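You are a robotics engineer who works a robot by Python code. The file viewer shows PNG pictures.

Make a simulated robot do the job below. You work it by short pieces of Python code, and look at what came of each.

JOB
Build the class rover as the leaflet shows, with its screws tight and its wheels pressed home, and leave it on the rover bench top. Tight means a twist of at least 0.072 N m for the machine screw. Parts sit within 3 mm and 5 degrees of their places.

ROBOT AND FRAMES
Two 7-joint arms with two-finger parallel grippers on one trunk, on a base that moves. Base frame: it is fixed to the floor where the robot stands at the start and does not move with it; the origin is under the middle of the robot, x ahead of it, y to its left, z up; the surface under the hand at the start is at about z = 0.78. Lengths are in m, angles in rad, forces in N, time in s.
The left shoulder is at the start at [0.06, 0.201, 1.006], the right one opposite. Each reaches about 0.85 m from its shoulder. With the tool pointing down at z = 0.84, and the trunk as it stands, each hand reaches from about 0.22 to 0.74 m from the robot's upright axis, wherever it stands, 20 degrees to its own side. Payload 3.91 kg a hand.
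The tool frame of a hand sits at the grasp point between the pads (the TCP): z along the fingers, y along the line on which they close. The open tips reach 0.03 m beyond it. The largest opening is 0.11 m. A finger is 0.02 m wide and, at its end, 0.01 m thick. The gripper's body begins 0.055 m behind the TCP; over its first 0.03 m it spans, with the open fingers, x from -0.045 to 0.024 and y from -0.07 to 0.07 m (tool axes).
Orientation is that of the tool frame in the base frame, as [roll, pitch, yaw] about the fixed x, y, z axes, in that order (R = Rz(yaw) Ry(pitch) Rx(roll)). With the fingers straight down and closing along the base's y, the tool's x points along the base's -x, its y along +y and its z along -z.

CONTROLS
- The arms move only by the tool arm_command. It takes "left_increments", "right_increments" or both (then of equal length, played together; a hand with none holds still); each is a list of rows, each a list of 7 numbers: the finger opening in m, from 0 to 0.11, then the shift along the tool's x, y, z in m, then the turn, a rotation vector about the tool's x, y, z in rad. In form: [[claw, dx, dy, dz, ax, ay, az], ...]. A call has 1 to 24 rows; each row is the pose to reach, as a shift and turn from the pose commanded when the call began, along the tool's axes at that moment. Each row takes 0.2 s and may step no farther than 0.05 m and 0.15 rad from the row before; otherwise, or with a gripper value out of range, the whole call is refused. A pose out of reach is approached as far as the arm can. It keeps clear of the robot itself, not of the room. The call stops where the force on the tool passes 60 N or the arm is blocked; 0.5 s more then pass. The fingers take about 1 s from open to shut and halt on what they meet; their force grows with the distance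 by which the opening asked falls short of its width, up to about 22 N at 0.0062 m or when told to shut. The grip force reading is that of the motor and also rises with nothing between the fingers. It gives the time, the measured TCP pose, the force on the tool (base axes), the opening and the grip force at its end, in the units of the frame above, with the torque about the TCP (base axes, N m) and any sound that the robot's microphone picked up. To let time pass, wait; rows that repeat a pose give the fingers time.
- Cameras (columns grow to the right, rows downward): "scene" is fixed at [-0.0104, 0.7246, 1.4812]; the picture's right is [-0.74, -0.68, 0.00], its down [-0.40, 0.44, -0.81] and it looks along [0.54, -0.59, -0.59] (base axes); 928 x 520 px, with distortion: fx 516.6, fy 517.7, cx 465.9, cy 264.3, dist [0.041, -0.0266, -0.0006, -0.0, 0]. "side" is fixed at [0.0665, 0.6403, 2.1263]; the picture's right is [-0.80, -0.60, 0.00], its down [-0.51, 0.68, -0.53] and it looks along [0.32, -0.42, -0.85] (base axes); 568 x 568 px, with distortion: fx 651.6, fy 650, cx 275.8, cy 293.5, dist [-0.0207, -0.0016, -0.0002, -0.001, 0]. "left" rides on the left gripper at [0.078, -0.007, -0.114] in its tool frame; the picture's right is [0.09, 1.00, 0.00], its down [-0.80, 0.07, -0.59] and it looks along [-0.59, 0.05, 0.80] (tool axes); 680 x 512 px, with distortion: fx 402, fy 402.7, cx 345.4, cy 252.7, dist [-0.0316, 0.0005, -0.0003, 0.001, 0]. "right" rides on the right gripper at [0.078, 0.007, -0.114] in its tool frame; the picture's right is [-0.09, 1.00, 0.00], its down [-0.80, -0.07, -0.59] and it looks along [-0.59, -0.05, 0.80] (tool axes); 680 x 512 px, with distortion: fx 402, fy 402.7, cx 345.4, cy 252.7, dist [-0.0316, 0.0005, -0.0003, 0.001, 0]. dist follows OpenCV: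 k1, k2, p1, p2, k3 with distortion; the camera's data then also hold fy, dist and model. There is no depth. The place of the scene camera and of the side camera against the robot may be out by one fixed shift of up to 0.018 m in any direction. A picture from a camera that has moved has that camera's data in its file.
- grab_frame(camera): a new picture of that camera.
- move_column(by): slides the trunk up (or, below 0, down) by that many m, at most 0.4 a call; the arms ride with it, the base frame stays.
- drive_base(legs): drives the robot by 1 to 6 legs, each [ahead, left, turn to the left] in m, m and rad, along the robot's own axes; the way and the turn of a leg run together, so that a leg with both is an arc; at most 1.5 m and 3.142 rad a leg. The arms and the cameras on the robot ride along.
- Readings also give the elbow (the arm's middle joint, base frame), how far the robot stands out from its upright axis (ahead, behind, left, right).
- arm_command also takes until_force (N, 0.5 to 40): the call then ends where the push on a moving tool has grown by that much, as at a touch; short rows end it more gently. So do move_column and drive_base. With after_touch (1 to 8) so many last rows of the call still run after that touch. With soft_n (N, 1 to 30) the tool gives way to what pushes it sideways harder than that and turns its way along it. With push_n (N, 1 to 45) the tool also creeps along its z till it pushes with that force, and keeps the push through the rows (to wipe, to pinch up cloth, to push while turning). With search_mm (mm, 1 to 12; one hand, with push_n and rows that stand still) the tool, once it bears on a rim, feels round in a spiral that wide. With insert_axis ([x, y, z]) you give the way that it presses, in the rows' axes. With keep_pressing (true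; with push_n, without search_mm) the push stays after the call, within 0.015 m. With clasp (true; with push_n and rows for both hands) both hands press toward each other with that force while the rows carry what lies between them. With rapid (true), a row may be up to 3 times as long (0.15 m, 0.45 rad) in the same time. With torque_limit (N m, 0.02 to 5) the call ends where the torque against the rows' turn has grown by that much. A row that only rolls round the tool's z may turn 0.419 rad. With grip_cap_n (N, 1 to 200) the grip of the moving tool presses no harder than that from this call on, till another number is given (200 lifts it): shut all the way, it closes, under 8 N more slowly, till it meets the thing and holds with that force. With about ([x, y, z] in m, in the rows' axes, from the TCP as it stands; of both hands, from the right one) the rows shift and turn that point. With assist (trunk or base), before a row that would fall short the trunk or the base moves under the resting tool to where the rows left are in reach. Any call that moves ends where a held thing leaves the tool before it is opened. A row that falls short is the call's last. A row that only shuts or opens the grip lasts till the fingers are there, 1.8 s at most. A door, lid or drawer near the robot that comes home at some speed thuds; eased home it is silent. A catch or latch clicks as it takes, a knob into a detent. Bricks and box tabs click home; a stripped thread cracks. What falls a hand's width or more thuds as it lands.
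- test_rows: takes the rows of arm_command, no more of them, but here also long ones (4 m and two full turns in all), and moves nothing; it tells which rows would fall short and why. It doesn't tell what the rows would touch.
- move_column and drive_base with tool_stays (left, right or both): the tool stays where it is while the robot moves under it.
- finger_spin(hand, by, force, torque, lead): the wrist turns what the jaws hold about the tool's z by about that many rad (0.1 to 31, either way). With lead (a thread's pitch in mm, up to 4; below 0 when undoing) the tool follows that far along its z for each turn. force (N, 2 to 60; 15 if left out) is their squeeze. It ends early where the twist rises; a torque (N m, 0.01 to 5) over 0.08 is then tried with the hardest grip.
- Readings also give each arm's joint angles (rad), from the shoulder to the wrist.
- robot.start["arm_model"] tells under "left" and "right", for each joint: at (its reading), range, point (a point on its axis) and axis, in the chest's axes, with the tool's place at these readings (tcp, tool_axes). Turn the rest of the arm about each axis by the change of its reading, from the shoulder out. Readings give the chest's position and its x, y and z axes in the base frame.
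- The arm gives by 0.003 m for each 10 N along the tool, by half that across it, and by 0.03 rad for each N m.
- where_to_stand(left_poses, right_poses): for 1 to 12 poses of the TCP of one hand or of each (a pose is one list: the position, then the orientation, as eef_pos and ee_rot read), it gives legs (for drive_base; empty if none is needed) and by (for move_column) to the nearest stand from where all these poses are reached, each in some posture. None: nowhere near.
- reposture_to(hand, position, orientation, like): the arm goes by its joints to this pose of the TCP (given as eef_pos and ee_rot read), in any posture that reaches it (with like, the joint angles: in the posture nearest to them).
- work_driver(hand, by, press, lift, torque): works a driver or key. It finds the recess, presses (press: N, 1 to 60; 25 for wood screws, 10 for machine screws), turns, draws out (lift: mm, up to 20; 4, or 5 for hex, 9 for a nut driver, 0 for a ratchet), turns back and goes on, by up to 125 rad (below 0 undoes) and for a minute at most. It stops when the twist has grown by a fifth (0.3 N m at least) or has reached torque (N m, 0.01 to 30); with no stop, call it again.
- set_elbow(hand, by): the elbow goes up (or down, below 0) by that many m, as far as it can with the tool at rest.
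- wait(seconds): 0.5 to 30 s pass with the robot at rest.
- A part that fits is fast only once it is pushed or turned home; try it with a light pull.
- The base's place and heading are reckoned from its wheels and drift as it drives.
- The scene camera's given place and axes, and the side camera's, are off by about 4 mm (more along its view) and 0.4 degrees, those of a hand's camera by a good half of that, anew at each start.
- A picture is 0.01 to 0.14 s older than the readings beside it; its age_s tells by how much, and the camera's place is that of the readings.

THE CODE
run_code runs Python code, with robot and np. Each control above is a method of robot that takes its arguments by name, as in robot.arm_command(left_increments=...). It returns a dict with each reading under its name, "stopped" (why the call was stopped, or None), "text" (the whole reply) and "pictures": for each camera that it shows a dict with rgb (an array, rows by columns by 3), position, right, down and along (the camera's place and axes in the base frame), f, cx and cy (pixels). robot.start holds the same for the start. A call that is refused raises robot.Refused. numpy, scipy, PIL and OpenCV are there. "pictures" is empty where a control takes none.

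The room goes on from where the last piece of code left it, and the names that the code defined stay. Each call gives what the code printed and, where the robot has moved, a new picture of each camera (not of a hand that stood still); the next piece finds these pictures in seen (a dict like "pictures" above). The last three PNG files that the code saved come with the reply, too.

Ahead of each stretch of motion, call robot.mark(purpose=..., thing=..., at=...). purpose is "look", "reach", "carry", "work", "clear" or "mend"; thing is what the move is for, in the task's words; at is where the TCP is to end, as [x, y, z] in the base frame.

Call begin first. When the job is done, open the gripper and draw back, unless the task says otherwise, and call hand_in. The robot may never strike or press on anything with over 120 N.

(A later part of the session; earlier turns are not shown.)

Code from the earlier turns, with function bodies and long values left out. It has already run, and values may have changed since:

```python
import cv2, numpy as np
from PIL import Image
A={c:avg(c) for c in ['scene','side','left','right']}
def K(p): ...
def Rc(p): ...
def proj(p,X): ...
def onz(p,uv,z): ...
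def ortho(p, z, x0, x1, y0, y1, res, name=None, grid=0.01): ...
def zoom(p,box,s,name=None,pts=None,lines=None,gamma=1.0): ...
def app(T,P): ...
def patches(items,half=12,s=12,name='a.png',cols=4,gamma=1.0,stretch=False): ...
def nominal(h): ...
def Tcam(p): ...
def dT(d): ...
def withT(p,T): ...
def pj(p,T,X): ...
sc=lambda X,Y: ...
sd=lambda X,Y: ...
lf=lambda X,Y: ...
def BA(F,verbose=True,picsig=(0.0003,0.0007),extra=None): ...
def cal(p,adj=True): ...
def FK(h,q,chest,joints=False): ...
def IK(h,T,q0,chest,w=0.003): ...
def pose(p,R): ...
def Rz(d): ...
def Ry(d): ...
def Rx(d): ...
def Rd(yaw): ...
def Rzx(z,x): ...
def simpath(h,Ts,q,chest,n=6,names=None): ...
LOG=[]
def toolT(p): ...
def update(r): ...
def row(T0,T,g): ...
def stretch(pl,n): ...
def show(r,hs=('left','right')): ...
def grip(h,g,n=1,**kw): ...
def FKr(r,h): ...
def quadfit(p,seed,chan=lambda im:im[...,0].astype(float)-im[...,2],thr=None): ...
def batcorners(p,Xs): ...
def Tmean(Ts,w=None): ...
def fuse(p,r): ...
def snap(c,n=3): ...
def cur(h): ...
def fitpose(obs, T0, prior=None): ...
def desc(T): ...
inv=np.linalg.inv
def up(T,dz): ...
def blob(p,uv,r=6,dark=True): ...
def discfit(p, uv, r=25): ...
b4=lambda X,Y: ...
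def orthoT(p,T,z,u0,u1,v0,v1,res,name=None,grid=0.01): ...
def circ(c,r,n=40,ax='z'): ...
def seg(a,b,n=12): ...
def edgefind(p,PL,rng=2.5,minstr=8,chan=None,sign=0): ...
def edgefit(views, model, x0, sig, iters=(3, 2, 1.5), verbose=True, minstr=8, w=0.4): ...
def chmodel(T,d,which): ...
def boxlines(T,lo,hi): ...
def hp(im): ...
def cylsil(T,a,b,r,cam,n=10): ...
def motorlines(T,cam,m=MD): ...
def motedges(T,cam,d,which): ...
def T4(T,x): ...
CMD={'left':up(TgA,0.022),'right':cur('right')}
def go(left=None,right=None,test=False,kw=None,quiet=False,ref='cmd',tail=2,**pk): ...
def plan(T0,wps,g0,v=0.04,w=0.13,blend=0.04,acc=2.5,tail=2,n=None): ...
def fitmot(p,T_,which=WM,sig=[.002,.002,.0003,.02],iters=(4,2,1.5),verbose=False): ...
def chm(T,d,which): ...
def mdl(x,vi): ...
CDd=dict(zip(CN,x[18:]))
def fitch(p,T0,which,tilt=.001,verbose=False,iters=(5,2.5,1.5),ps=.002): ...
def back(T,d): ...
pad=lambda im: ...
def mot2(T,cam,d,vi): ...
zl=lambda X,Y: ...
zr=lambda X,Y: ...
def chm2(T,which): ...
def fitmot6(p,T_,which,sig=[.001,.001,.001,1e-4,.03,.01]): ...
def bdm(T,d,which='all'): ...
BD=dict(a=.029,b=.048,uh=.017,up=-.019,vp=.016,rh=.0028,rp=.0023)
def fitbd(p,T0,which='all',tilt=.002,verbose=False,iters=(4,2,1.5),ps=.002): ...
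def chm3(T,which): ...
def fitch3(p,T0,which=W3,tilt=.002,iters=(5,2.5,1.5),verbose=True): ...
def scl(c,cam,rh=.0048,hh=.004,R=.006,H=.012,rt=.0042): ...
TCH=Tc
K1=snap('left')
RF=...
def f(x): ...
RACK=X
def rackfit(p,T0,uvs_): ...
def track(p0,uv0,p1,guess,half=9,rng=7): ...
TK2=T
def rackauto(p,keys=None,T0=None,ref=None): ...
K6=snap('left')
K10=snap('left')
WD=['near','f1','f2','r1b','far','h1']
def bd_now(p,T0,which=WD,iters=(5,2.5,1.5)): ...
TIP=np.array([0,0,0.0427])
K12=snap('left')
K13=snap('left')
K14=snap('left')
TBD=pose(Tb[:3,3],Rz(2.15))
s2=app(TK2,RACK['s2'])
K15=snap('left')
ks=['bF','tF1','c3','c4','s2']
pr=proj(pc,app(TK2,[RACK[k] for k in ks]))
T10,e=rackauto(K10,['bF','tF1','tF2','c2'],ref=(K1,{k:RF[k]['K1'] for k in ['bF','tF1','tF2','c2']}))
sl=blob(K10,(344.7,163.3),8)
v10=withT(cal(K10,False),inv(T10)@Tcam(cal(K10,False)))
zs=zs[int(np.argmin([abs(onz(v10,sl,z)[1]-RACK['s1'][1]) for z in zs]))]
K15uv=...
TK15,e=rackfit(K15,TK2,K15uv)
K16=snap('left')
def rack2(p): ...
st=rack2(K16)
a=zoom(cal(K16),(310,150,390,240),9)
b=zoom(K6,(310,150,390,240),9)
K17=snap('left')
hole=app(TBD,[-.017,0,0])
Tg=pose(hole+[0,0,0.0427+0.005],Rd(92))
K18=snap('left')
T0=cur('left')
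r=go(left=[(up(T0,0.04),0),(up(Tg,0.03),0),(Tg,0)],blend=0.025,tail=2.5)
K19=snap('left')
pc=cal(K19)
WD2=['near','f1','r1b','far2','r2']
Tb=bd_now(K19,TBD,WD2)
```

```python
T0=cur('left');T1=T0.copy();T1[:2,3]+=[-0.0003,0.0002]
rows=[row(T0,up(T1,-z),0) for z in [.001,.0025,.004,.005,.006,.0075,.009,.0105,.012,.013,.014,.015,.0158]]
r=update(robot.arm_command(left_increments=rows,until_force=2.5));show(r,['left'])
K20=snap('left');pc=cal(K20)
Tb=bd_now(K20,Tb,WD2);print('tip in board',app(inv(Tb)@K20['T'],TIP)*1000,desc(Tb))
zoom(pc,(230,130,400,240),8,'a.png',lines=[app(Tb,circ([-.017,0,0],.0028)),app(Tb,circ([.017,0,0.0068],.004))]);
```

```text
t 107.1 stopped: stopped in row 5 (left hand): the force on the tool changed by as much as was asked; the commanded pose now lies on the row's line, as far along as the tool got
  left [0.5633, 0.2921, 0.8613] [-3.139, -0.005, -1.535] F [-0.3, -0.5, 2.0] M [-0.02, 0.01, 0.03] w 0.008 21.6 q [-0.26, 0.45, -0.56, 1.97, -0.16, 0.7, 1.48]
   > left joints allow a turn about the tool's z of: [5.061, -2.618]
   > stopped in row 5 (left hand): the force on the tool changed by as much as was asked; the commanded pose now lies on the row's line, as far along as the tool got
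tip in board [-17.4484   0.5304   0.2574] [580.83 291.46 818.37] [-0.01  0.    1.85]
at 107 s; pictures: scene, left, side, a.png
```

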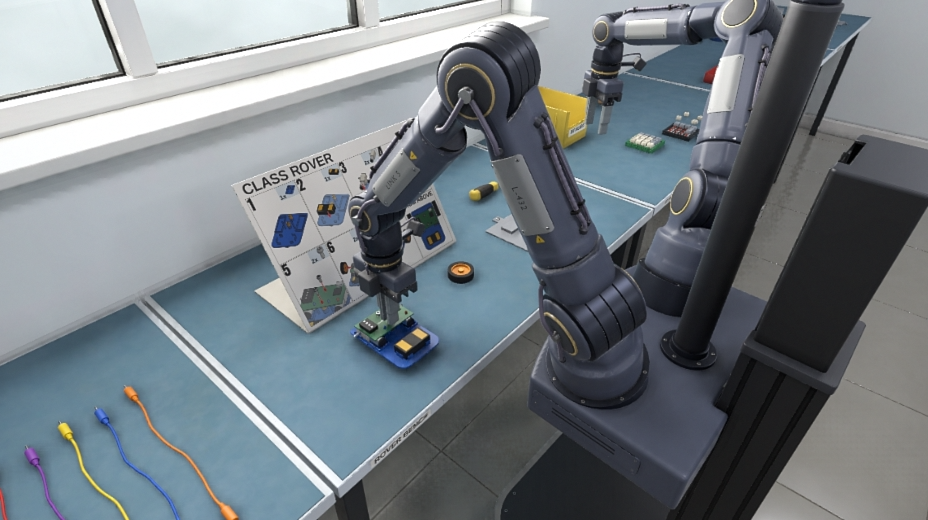

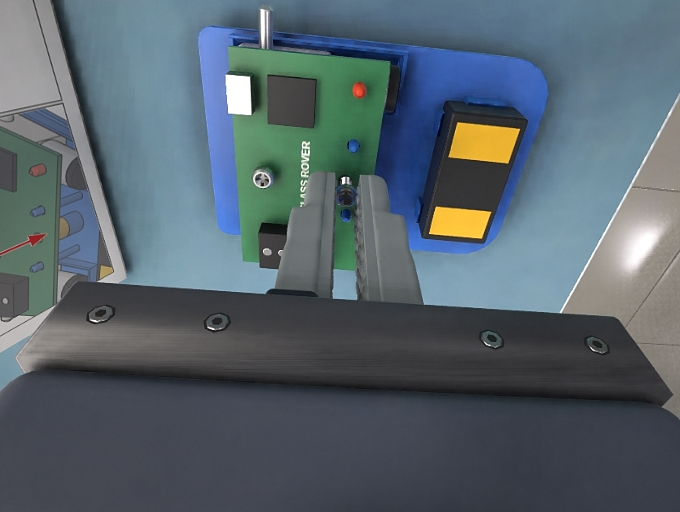

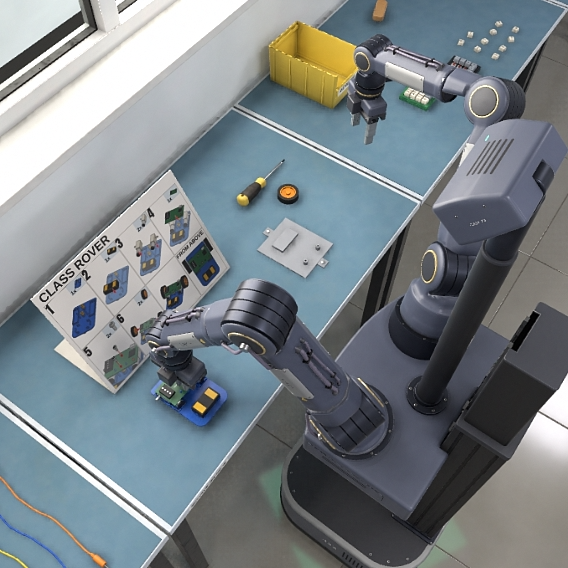

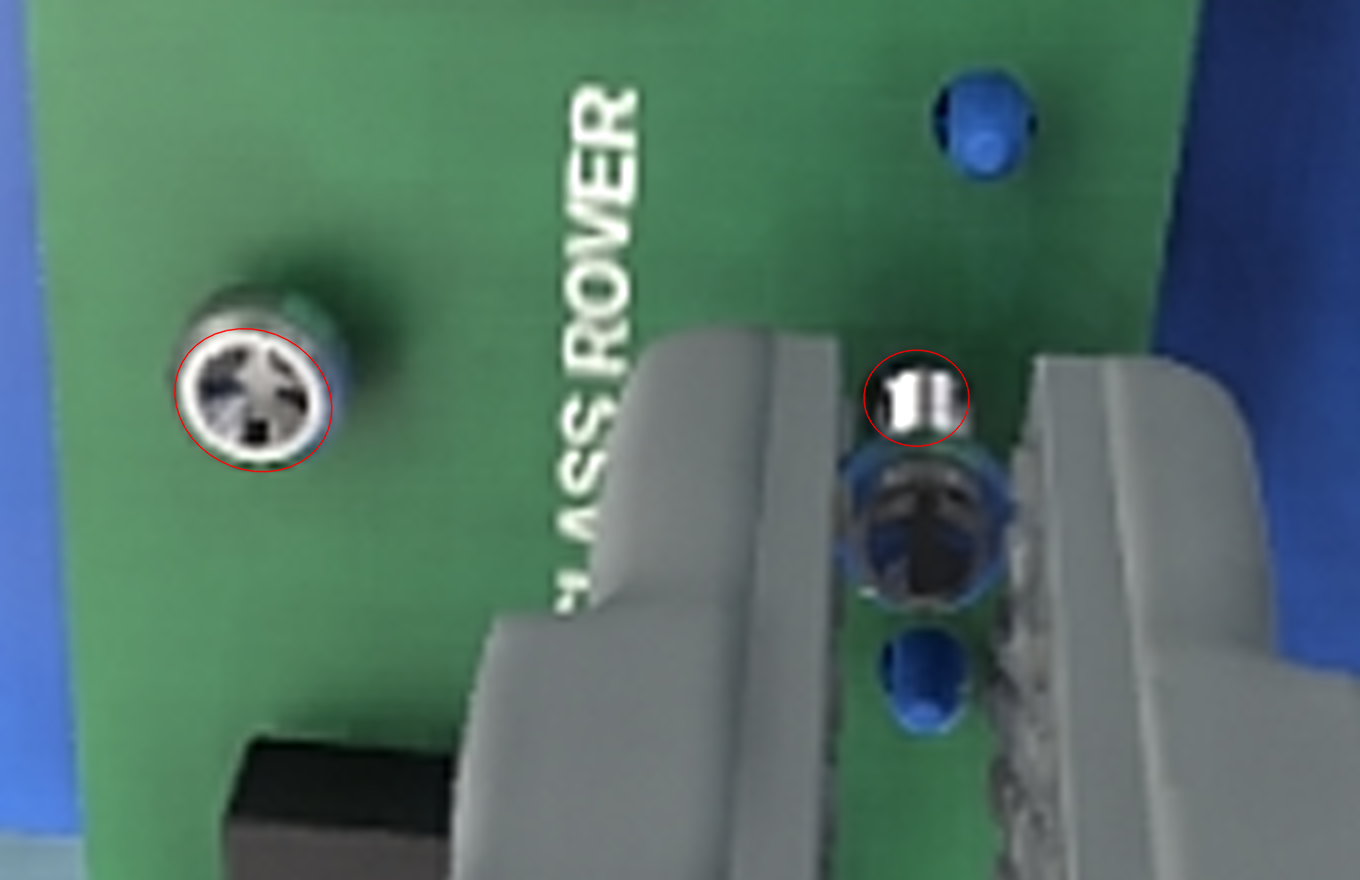

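```python
T0=cur('left');T1=T0.copy();T1[:2,3]+=[0.0003,-0.0006]
rows=[row(T0,up(T1,0.0009),0),row(T0,up(T1,0.0009),0)]+[row(T0,up(T1,-z),0) for z in [0,.001,.002,.0035,.005,.0065,.008,.009,.010,.011]]
r=update(robot.arm_command(left_increments=rows,until_force=3));show(r,['left'])
K21=snap('left');pc=cal(K21)
Tb=bd_now(K21,Tb,WD2);print('tip in board',app(inv(Tb)@K21['T'],TIP)*1000,desc(Tb))
zoom(pc,(230,130,400,240),8,'a.png',lines=[app(Tb,circ([-.017,0,0],.0028)),app(Tb,circ([.017,0,0.0068],.004))]);
```

```text
t 108.8 stopped: stopped in row 6 (left hand): the force on the tool changed by as much as was asked; the commanded pose now lies on the row's line, as far along as the tool got
  left [0.563, 0.2911, 0.8607] [-3.138, -0.005, -1.535] F [0.1, -0.1, 0.3] M [-0.06, 0.0, 0.03] w 0.008 21.1 q [-0.26, 0.45, -0.56, 1.97, -0.16, 0.7, 1.48]
   > left joints allow a turn about the tool's z of: [5.061, -2.618]
   > stopped in row 6 (left hand): the force on the tool changed by as much as was asked; the commanded pose now lies on the row's line, as far along as the tool got
tip in board [-17.0514  -0.3501  -0.3094] [580.18 291.79 818.39] [-0.01  0.    1.81]
at 109 s; pictures: scene, side, a.png
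```

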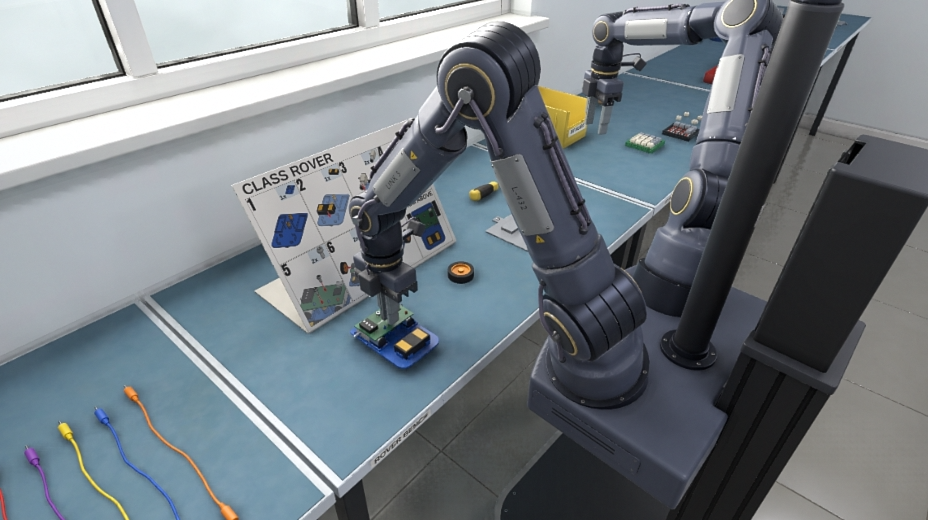

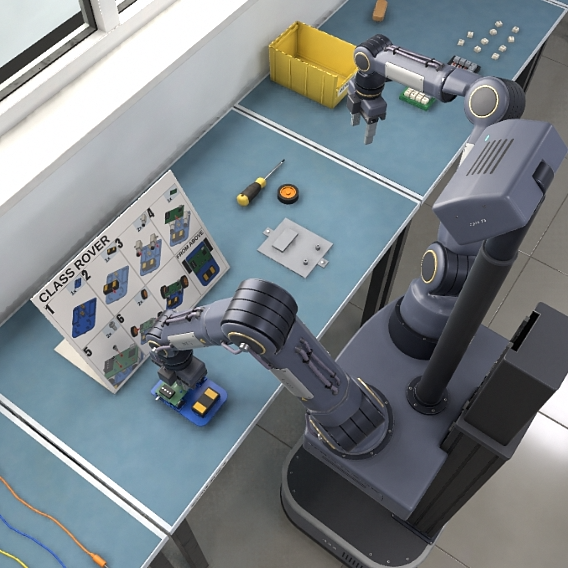

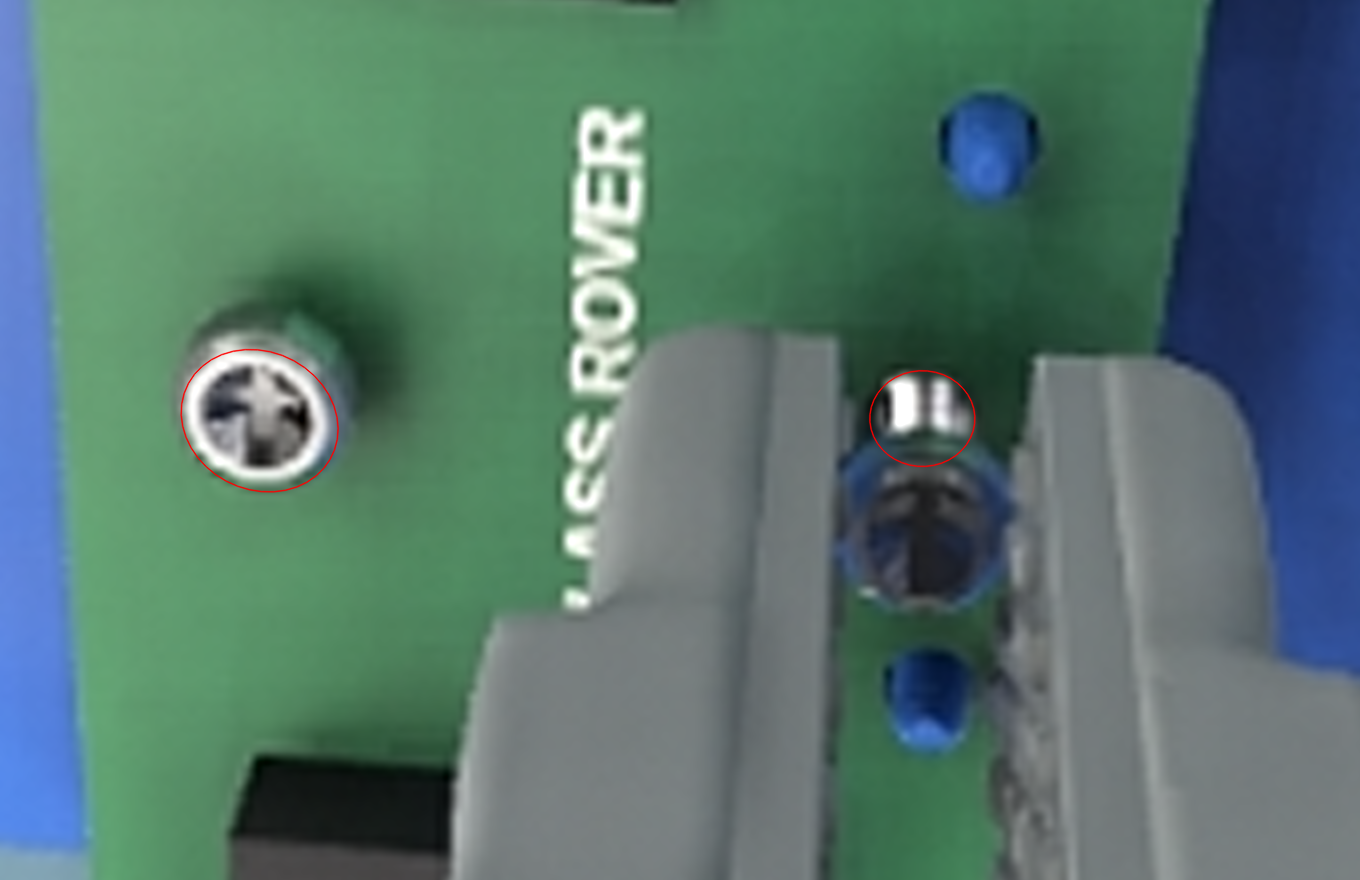

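```python
for nm,p in dict(K12=K12,K13=K13,K14=K14,K19=K19,K20=K20,K21=K21).items():
    Tc=fitch3(p,TCH,verbose=False);Tb_=bd_now(p,TBD,WD2 if nm in('K19','K20','K21') else ['near','f1','f2','r1b','far','h1'])
    print(nm,desc(Tc),'tip',np.round(app(inv(Tc)@p['T'],TIP)*1000,2),'board',desc(inv(Tc)@Tb_))
print(CDd['uF'],CDd['uR'])
Image.fromarray(np.hstack([zoom(p,(330,160,365,215),13,gamma=0.6) for p in(K19,K20,K21)])).save('a.png')
```

```text
K12 [553.11 290.47 795.33] [-0.02  0.47  2.01] tip [44.66  0.61 25.87] board [27.59  0.07 24.9 ] [ 0.02 -0.47 -0.01]
K13 [552.46 290.57 794.63] [-0.01  0.28  1.95] tip [44.7  -0.19 19.15] board [27.79  0.04 25.15] [ 0.   -0.28  0.09]
K14 [552.43 290.23 795.28] [-0.01 -0.1   2.09] tip [44.63 -0.35 16.15] board [27.92  0.05 24.78] [0.01 0.1  0.16]
K19 [553.08 291.14 794.73] [0.04 0.41 1.9 ] tip [10.79 -0.52 29.05] board [27.59 -0.04 24.36] [-0.03 -0.41  0.13]
K20 [553.16 290.38 794.39] [-0.    0.41  1.91] tip [10.07  0.7  24.31] board [27.52  0.15 24.17] [-0.01 -0.41 -0.05]
K21 [552.72 290.75 794.32] [0.01 0.37 1.87] tip [10.28 -0.19 23.83] board [27.32  0.15 24.26] [-0.01 -0.37 -0.05]
0.01092479659131918 0.044945307769640556
at 109 s; pictures: a.png
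```

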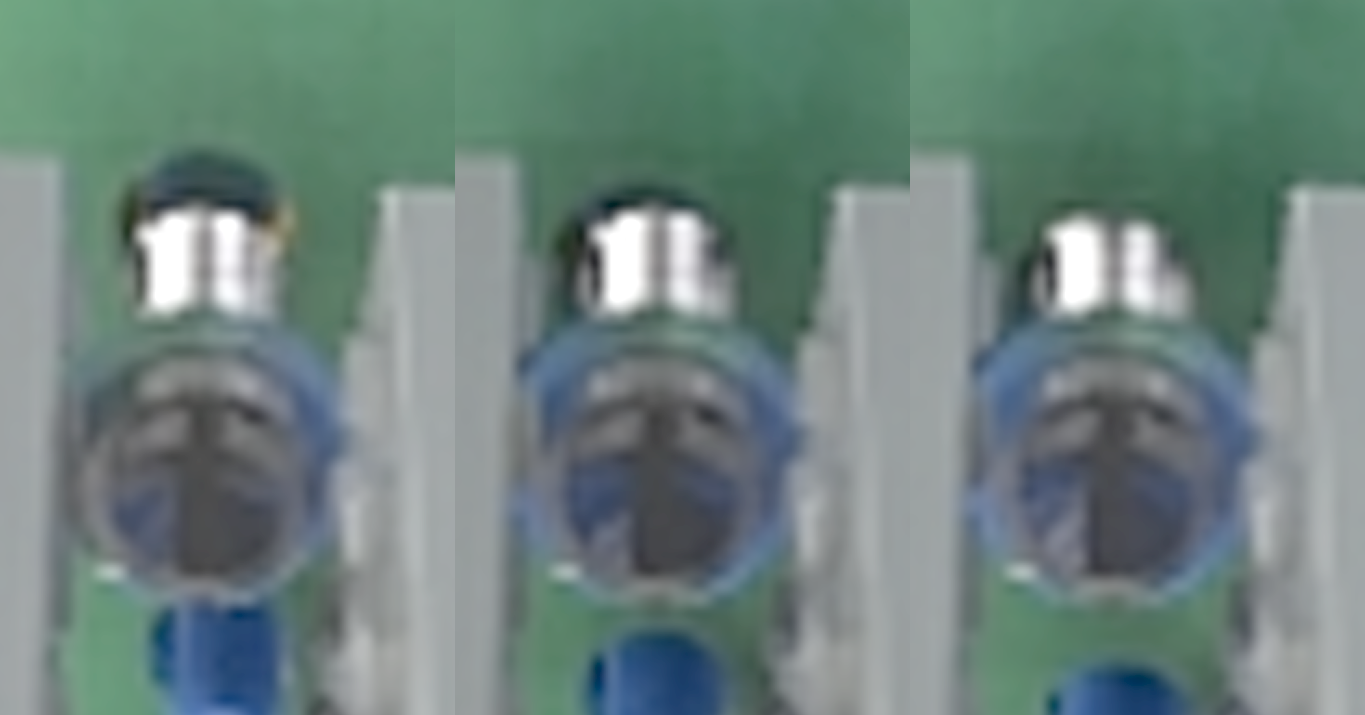

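```python
T0=cur('left');T1=T0.copy();T1[:2,3]+=[0.0004,0.0]
rows=[row(T0,up(T1,0.0002),0)]+[row(T0,up(T1,-z),0) for z in [0,.0007,.0014,.0021,.003,.004,.0055,.007,.008,.009,.010]]
r=update(robot.arm_command(left_increments=rows,until_force=4.5));show(r,['left'])
K22=snap('left');pc=cal(K22)
Tc=fitch3(K22,TCH,verbose=False);Tb=bd_now(K22,Tb,WD2);print('tip in board',app(inv(Tb)@K22['T'],TIP)*1000,'chassis',app(inv(Tc)@K22['T'],TIP)*1000)
zoom(pc,(230,130,400,240),8,'a.png',lines=[app(Tb,circ([-.017,0,0],.0028)),app(Tb,circ([.017,0,0.0068],.004))]);
```

```text
t 110.4 stopped: stopped in row 6 (left hand): the force on the tool changed by as much as was asked; the commanded pose now lies on the row's line, as far along as the tool got
  left [0.5633, 0.2908, 0.8605] [-3.138, -0.005, -1.535] F [-0.1, 0.1, -0.3] M [-0.01, -0.01, 0.0] w 0.008 21.3 q [-0.26, 0.45, -0.56, 1.97, -0.16, 0.7, 1.49]
   > left joints allow a turn about the tool's z of: [5.061, -2.618]
   > stopped in row 6 (left hand): the force on the tool changed by as much as was asked; the commanded pose now lies on the row's line, as far along as the tool got
tip in board [-16.7718  -0.6623  -0.5673] chassis [10.5677 -0.5096 23.6404]
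at 110 s; pictures: scene, side, a.png
```

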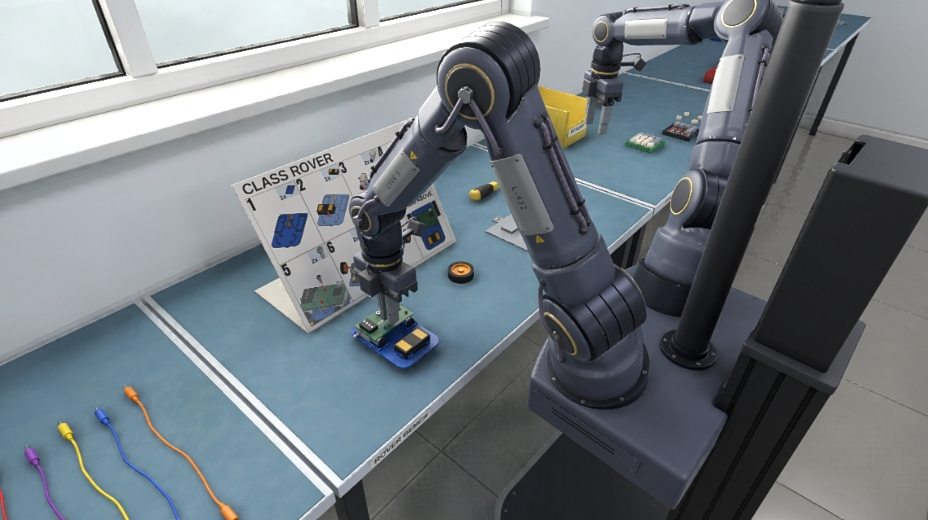

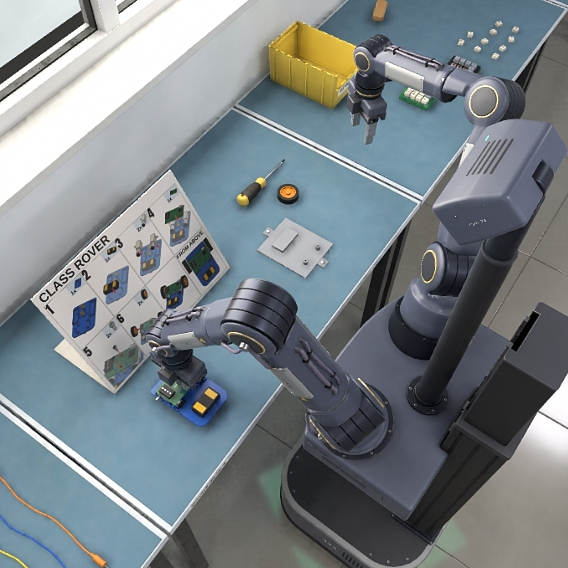

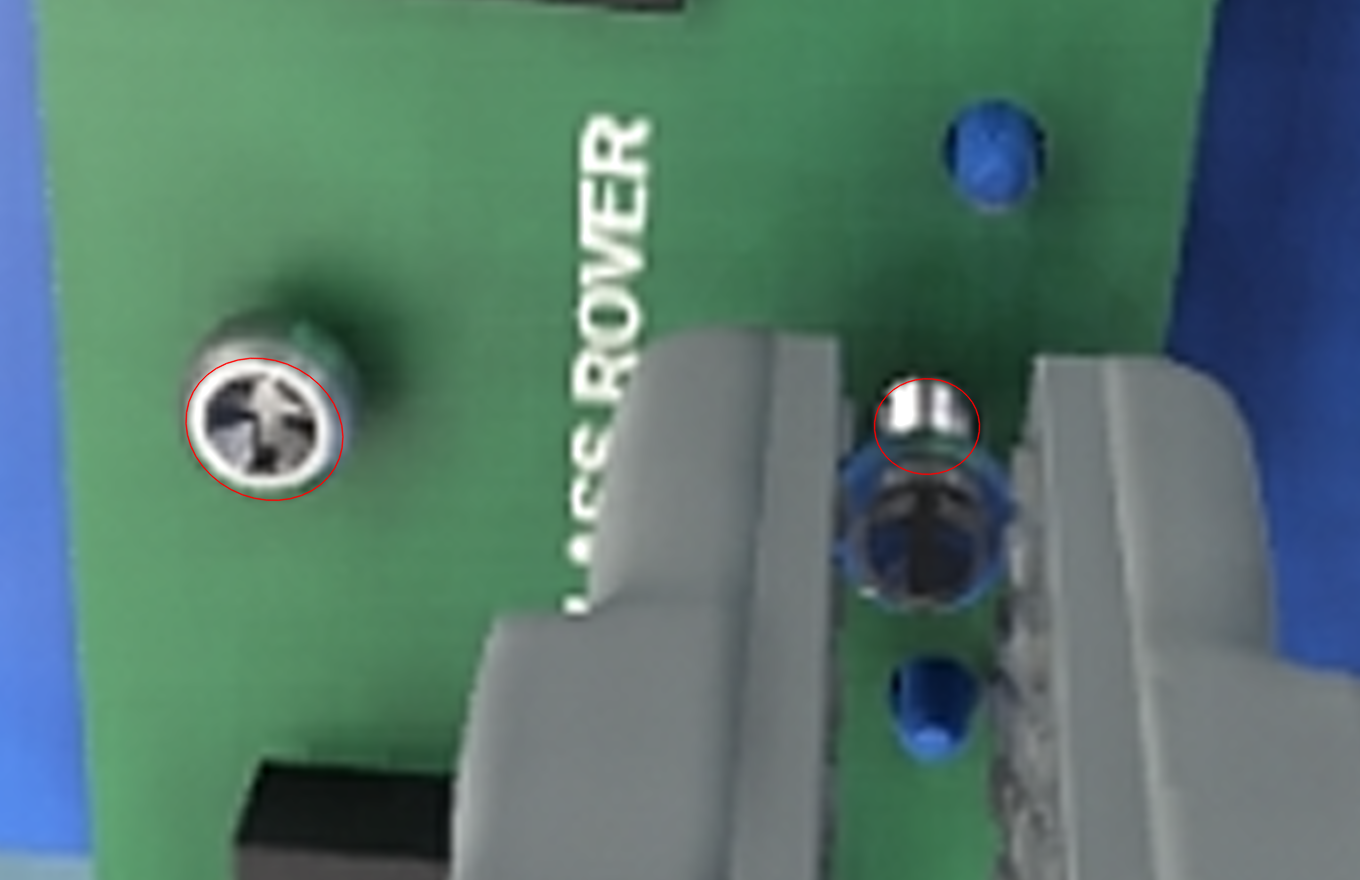

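```python
import inspect
p=snap('left',4)
print(desc(p['T']), desc(CMD['left']))
Image.fromarray(p['rgb']).save('l.png')
tip=app(p['T'],TIP)
print(tip)
uv=proj(cal(p,False),tip)[0];print(uv)
u,v=int(uv[0]),int(uv[1])
zoom(cal(p,False),(u-50,v-60,u+50,v+40),8,'z.png',pts=[tip],gamma=.7)
s=snap('side',3); Image.fromarray(s['rgb']).save('s.png')
print(WD,WD2)
```

```text
[563.27 290.8  860.56] [-179.78   -0.27  -87.96] [404.94 292.99 895.08] [-177.09   -0.25  -87.6 ]
[0.5634 0.2906 0.8179]
[345.4315 181.2599]
['near', 'f1', 'f2', 'r1b', 'far', 'h1'] ['near', 'f1', 'r1b', 'far2', 'r2']
at 110 s; pictures: l.png, z.png, s.png
```

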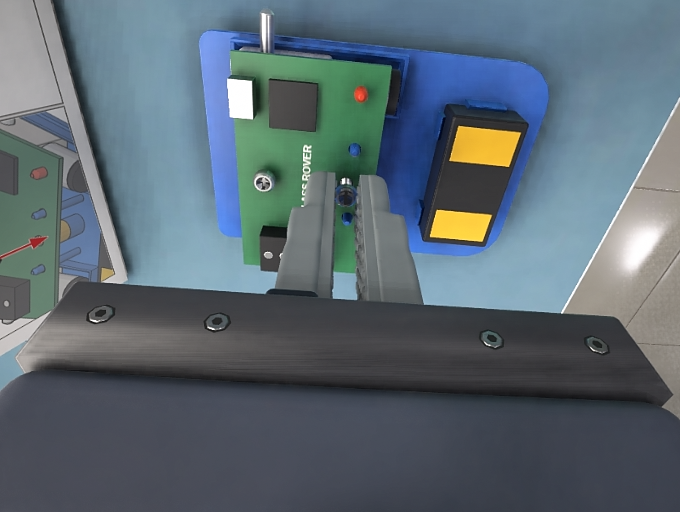

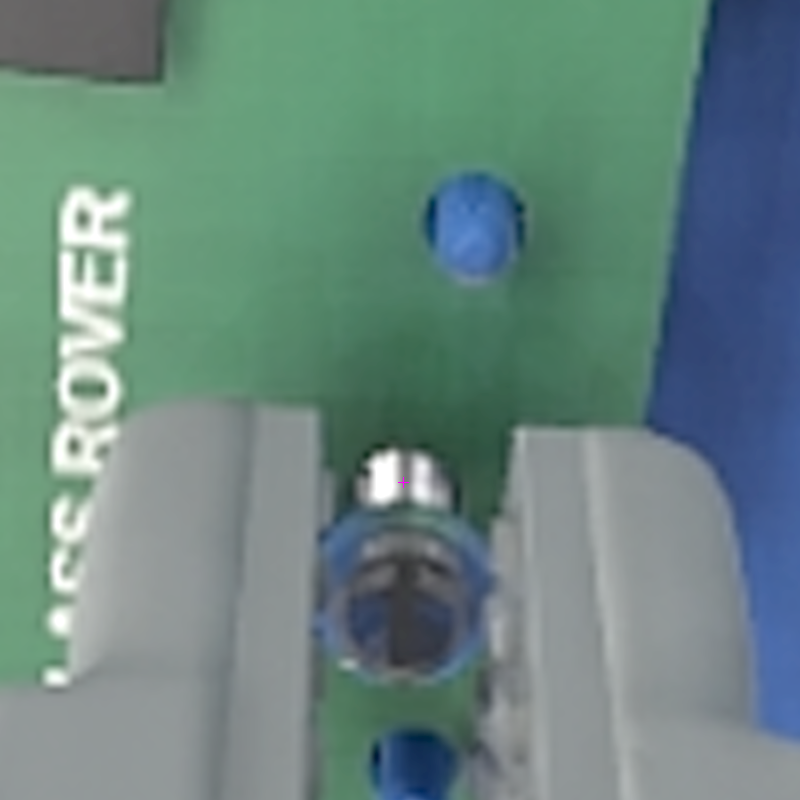

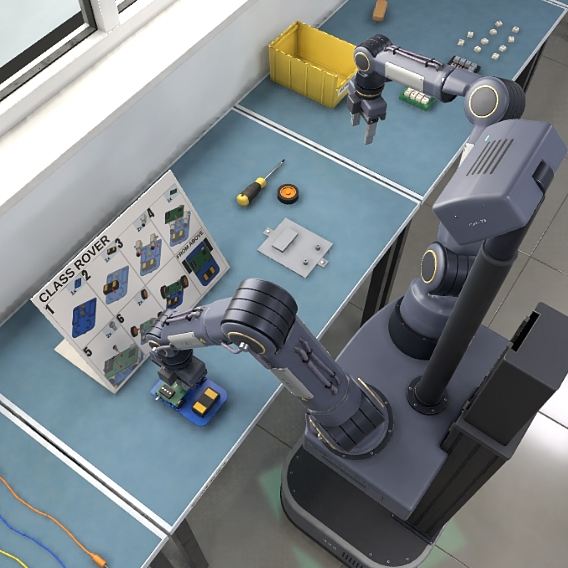

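```python
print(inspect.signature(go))
for r in LOG[-22:]:
    print(r['t'],r['stopped'],np.round(np.array(r['left_eef_pos'])*1000,1),np.round(np.degrees(r['left_ee_rot']),1),r['left_contact_force'],r['left_moment'],r['left_grip_width'])
Tb=bd_now(p,TBD,WD2); print(desc(Tb), np.round(app(inv(Tb),tip)*1000,2))
print(BD)
```

```text
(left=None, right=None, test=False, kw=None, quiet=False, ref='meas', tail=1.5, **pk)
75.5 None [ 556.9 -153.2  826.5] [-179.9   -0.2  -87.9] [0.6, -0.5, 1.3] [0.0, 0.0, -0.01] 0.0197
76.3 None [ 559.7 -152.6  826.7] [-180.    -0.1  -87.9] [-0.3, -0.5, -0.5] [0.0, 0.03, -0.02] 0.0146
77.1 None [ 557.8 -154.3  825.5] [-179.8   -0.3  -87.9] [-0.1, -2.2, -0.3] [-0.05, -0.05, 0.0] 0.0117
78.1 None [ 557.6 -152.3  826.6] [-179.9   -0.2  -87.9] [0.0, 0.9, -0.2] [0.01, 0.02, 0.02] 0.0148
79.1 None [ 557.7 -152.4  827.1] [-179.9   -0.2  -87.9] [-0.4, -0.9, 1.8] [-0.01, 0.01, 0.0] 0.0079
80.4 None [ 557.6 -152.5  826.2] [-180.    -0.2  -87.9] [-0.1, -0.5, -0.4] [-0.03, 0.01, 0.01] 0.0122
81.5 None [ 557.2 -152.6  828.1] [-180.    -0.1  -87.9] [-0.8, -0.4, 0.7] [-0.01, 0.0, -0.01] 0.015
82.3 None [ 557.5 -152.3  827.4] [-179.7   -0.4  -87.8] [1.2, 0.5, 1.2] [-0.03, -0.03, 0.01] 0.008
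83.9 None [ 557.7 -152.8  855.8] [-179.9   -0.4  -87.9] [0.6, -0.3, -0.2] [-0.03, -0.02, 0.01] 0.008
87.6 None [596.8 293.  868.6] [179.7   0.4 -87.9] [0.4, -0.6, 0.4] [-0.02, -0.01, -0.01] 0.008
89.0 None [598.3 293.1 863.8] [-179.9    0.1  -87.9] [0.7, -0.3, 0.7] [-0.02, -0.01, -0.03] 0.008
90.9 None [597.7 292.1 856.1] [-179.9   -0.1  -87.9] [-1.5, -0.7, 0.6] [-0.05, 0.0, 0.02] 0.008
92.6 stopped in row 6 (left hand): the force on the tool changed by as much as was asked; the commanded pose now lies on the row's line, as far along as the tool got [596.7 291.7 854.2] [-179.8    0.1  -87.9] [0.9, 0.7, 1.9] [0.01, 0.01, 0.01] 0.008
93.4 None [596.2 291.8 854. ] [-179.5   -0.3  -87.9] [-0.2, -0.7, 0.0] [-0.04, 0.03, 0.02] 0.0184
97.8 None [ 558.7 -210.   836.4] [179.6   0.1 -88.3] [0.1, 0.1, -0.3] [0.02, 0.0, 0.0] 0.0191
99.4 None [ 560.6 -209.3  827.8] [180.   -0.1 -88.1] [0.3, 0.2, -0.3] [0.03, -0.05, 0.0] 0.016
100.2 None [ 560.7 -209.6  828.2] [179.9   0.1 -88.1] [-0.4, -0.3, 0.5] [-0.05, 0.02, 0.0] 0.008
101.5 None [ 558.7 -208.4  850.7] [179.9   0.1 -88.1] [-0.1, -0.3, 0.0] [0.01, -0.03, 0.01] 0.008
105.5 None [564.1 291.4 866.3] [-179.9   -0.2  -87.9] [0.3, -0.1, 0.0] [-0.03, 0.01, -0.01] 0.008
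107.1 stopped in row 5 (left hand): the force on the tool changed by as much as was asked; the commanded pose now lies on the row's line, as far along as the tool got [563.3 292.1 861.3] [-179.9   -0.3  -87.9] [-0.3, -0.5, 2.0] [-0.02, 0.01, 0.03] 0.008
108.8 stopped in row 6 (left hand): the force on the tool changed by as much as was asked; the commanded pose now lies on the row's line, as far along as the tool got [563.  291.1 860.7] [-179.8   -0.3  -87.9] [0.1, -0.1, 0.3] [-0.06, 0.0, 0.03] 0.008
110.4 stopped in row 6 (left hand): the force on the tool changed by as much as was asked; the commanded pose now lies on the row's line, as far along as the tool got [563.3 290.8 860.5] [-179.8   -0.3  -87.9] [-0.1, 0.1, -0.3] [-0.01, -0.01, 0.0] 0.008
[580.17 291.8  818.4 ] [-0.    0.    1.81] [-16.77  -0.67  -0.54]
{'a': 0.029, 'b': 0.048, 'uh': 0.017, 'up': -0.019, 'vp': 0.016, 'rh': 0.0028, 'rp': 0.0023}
at 110 s; pictures: none, as the robot has not moved
```

```python
T=cur('left')
robot.mark(purpose='carry',thing='front machine screw into its hole',at=[float(T[0,3]),float(T[1,3]+0.0005),0.8525])
r=update(robot.arm_command(left_increments=[[0,0,0,0,0,0,0]]*3,push_n=5,search_mm=1.5))
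show(r,['left'])
p=snap('left',4);tip=app(p['T'],TIP)
Tb=bd_now(p,TBD,WD2); print(desc(Tb), np.round(app(inv(Tb),tip)*1000,2))
uv=proj(cal(p,False),tip)[0];u,v=int(uv[0]),int(uv[1])
zoom(cal(p,False),(u-100,v-60,u+50,v+50),6,'z.png',pts=[tip],gamma=.7)
```

```text
t 128.1 stopped: None
  left [0.5632, 0.2903, 0.855] [-3.139, 0.0, -1.531] F [3.1, 1.5, 5.3] M [0.05, -0.05, -0.02] w 0.0078 22.5 q [-0.27, 0.47, -0.57, 1.98, -0.15, 0.67, 1.49]
   > left joints allow a turn about the tool's z of: [5.061, -2.618]
   > the left tool went since the first touch: [-0.0001, -0.0002, -0.0001]
[579.89 290.88 818.5 ] [-0.    0.    1.64] [-16.9   -0.84  -6.43]
at 128 s; pictures: scene, left, side, z.png
```

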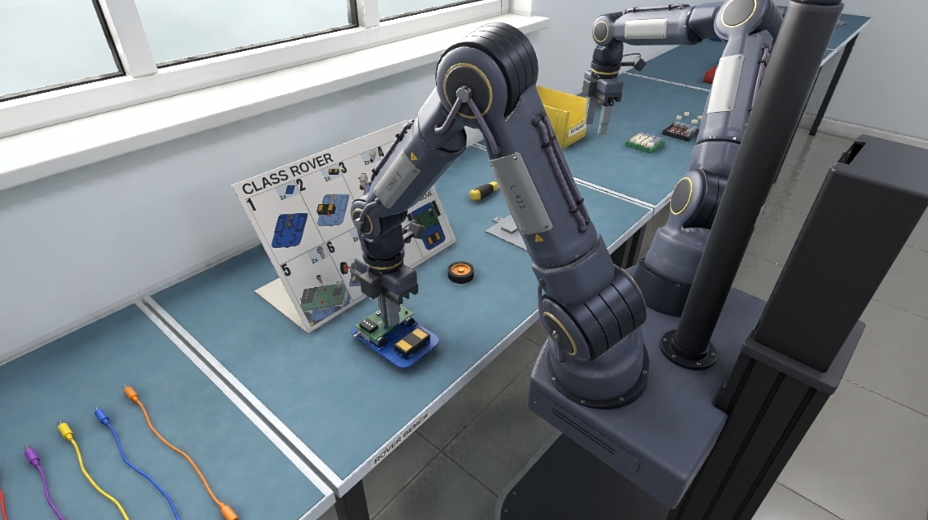

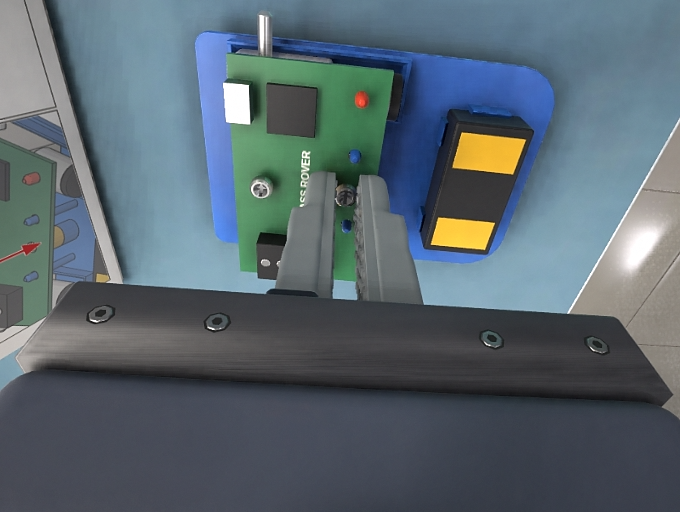

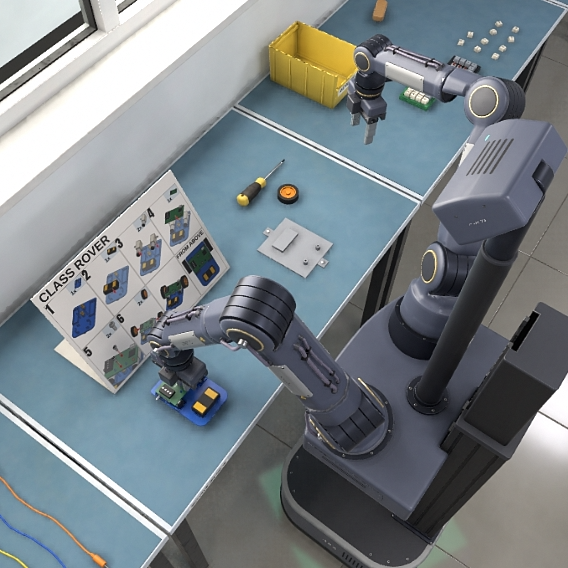

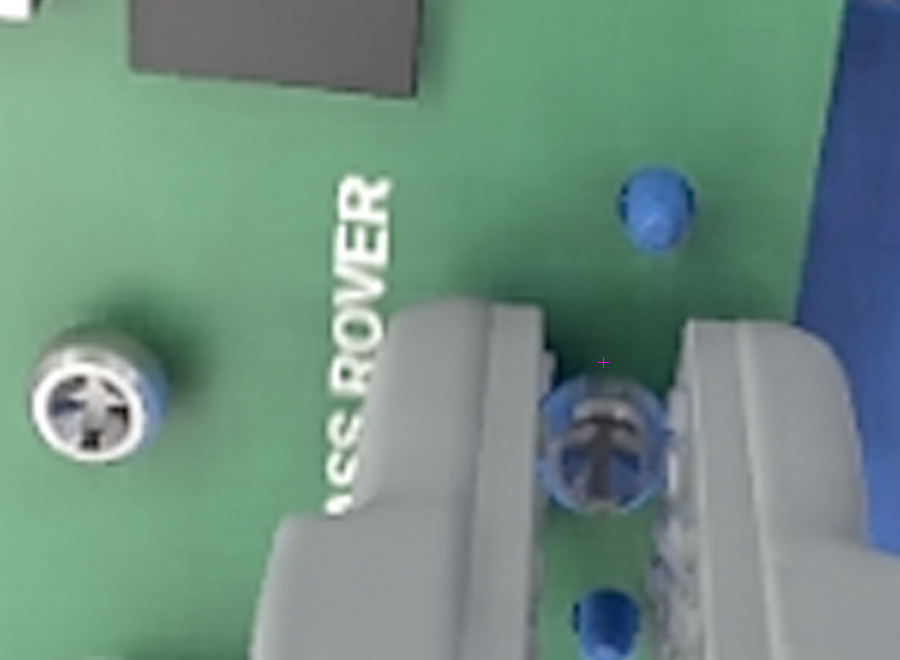

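```python
PF=p
pr=snap('right',4); Image.fromarray(pr['rgb']).save('r.png')
ps=snap('side',6); psc=snap('scene',6)
zoom(ps,(220,140,320,220),9,'z.png')
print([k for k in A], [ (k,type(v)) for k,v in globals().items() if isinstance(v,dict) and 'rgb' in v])
print(desc(pr['T']))
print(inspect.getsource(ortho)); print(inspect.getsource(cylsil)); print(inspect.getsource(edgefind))
```

```text
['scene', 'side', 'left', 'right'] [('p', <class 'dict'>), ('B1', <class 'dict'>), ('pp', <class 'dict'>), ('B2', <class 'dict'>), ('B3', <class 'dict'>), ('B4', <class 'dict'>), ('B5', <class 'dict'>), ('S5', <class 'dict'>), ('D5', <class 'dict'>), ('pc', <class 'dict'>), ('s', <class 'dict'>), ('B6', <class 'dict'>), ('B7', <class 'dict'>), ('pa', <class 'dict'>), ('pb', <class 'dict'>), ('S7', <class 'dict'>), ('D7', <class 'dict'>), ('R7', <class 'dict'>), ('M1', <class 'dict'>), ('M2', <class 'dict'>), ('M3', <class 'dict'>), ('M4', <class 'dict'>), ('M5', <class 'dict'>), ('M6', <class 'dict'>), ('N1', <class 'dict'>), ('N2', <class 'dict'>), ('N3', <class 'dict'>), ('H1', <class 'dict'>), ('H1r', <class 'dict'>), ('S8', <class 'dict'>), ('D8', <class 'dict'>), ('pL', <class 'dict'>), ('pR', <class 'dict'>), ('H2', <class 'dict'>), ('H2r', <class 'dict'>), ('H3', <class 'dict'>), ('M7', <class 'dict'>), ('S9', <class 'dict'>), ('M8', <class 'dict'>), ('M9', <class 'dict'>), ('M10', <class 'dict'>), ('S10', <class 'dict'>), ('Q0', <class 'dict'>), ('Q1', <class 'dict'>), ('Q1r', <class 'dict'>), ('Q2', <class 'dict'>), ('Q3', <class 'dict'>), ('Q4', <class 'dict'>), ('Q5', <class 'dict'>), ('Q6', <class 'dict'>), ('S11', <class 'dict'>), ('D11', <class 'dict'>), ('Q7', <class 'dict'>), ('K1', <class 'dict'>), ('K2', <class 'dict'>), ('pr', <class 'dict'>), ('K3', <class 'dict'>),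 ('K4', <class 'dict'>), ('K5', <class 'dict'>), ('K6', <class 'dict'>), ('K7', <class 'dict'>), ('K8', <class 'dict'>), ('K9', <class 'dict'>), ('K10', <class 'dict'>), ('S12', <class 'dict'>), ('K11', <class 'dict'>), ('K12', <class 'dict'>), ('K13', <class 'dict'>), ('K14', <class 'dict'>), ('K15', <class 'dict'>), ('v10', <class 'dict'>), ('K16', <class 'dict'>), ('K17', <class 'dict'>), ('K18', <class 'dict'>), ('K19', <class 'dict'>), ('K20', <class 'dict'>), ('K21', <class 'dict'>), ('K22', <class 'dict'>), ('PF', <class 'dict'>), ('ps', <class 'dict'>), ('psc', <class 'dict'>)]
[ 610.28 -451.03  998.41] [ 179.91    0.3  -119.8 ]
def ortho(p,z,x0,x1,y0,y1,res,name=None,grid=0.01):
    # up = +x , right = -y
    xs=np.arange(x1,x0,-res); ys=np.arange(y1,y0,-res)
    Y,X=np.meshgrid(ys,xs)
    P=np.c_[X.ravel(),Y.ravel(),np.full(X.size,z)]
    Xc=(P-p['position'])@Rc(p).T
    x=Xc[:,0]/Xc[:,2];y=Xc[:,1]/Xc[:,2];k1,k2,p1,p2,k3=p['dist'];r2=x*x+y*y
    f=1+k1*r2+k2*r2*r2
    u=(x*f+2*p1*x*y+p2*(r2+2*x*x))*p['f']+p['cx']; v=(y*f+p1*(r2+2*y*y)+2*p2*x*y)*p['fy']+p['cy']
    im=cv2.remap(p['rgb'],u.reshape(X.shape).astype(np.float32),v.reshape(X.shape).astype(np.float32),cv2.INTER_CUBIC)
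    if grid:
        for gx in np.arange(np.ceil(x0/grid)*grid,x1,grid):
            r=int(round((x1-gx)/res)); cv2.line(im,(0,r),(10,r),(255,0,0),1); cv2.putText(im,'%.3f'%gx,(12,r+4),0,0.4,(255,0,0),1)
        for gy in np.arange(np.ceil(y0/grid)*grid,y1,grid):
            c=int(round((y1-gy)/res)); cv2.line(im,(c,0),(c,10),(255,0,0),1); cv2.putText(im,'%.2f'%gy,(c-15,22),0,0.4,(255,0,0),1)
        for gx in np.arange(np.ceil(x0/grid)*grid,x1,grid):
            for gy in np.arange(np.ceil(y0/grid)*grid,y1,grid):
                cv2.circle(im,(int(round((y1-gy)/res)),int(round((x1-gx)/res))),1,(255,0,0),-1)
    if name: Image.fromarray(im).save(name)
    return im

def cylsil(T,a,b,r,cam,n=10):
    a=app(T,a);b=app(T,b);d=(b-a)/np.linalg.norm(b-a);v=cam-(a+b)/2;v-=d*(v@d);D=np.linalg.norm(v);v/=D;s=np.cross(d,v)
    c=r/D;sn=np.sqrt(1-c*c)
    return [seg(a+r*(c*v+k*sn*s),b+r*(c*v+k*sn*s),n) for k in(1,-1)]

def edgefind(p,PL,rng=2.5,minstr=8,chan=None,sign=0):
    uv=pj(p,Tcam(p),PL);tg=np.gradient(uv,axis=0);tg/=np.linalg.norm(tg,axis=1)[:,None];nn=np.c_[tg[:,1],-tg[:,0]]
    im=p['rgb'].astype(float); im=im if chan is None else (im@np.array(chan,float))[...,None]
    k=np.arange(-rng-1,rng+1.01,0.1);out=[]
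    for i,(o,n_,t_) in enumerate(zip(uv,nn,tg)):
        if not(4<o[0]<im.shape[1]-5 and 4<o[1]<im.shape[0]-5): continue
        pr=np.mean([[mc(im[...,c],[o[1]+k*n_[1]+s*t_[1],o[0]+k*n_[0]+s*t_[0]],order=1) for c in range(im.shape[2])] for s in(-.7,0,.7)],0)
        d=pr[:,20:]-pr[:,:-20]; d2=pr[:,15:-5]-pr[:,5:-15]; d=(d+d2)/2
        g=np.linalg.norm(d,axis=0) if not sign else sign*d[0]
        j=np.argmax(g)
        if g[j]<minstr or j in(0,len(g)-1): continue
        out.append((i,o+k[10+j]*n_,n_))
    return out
at 128 s; pictures: r.png, z.png
```

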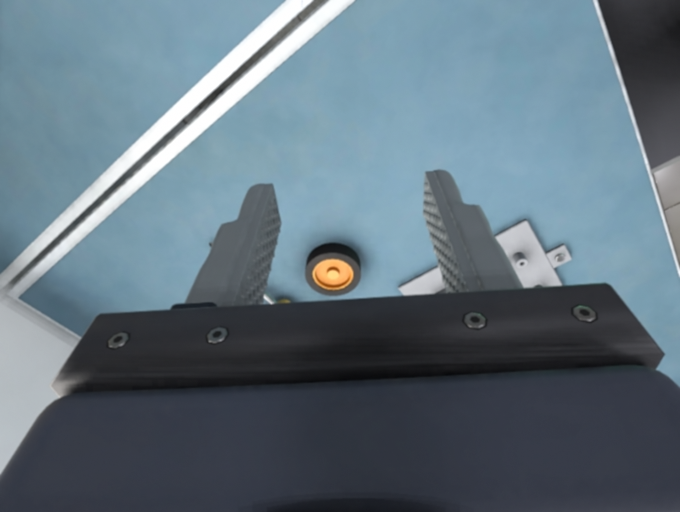

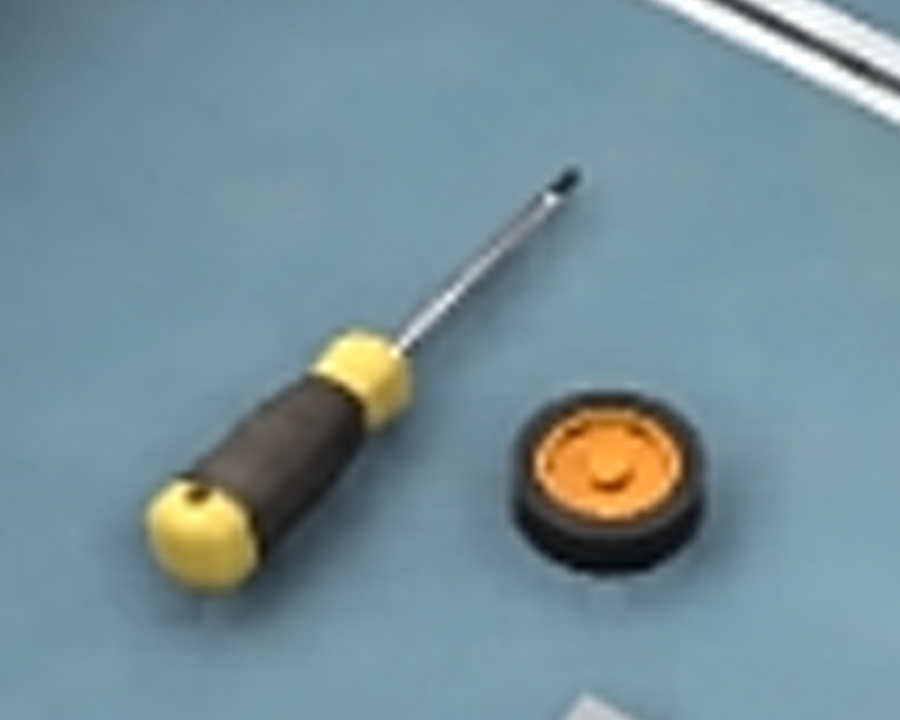

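```python
X=np.array([[0.805,-0.19,0.794],[0.805,-0.39,0.794]])
def vis(p,X):
    Xc=(X-p['position'])@Rc(p).T
    if (Xc[:,2]<0.02).any(): return None
    return np.round(proj(p,X)).astype(int).tolist(), np.round(Xc[:,2],2)
allp={k:v for k,v in globals().items() if isinstance(v,dict) and 'rgb' in v}
allp.update({'A'+k:v for k,v in A.items()})
for k,v in allp.items():
    q=vis(v,X)
    if q and all(0<a[0]<v['rgb'].shape[1] and 0<a[1]<v['rgb'].shape[0] for a in q[0]): print(k,v.get('cam'),q)
```

```text
pp right ([[367, 328], [229, 337]], array([0.57, 0.58]))
S5 scene ([[472, 200], [518, 175]], array([1.39, 1.51]))
D5 side ([[242, 205], [287, 160]], array([1.72, 1.8 ]))
s side ([[242, 205], [287, 160]], array([1.72, 1.8 ]))
pb right ([[368, 329], [230, 337]], array([0.57, 0.58]))
S7 scene ([[472, 200], [518, 175]], array([1.39, 1.51]))
D7 side ([[242, 205], [287, 160]], array([1.72, 1.8 ]))
R7 right ([[367, 329], [228, 337]], array([0.57, 0.58]))
N1 right ([[337, 496], [130, 411]], array([0.37, 0.28]))
H1 left ([[7, 239], [102, 159]], array([0.4 , 0.56]))
S8 scene ([[472, 200], [518, 175]], array([1.39, 1.51]))
D8 side ([[242, 205], [287, 160]], array([1.72, 1.8 ]))
pL left ([[6, 238], [101, 159]], array([0.4 , 0.56]))
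S9 scene ([[472, 200], [518, 175]], array([1.39, 1.51]))
S10 scene ([[472, 200], [518, 175]], array([1.39, 1.51]))
Q1r right ([[336, 361], [218, 255]], array([0.5, 0.4]))
S11 scene ([[472, 200], [518, 175]], array([1.39, 1.51]))
D11 side ([[242, 205], [287, 160]], array([1.72, 1.8 ]))
pr right ([[336, 361], [219, 255]], array([0.5, 0.4]))
S12 scene ([[472, 200], [518, 175]], array([1.39, 1.51]))
ps side ([[242, 205], [287, 160]], array([1.72, 1.8 ]))
psc scene ([[472, 200], [518, 175]], array([1.39, 1.51]))
Ascene scene ([[472, 200], [518, 175]], array([1.39, 1.51]))
Aside side ([[242, 205], [287, 160]], array([1.72, 1.8 ]))
Aright right ([[367, 328], [229, 337]], array([0.57, 0.58]))
at 128 s; pictures: none, as the robot has not moved
```

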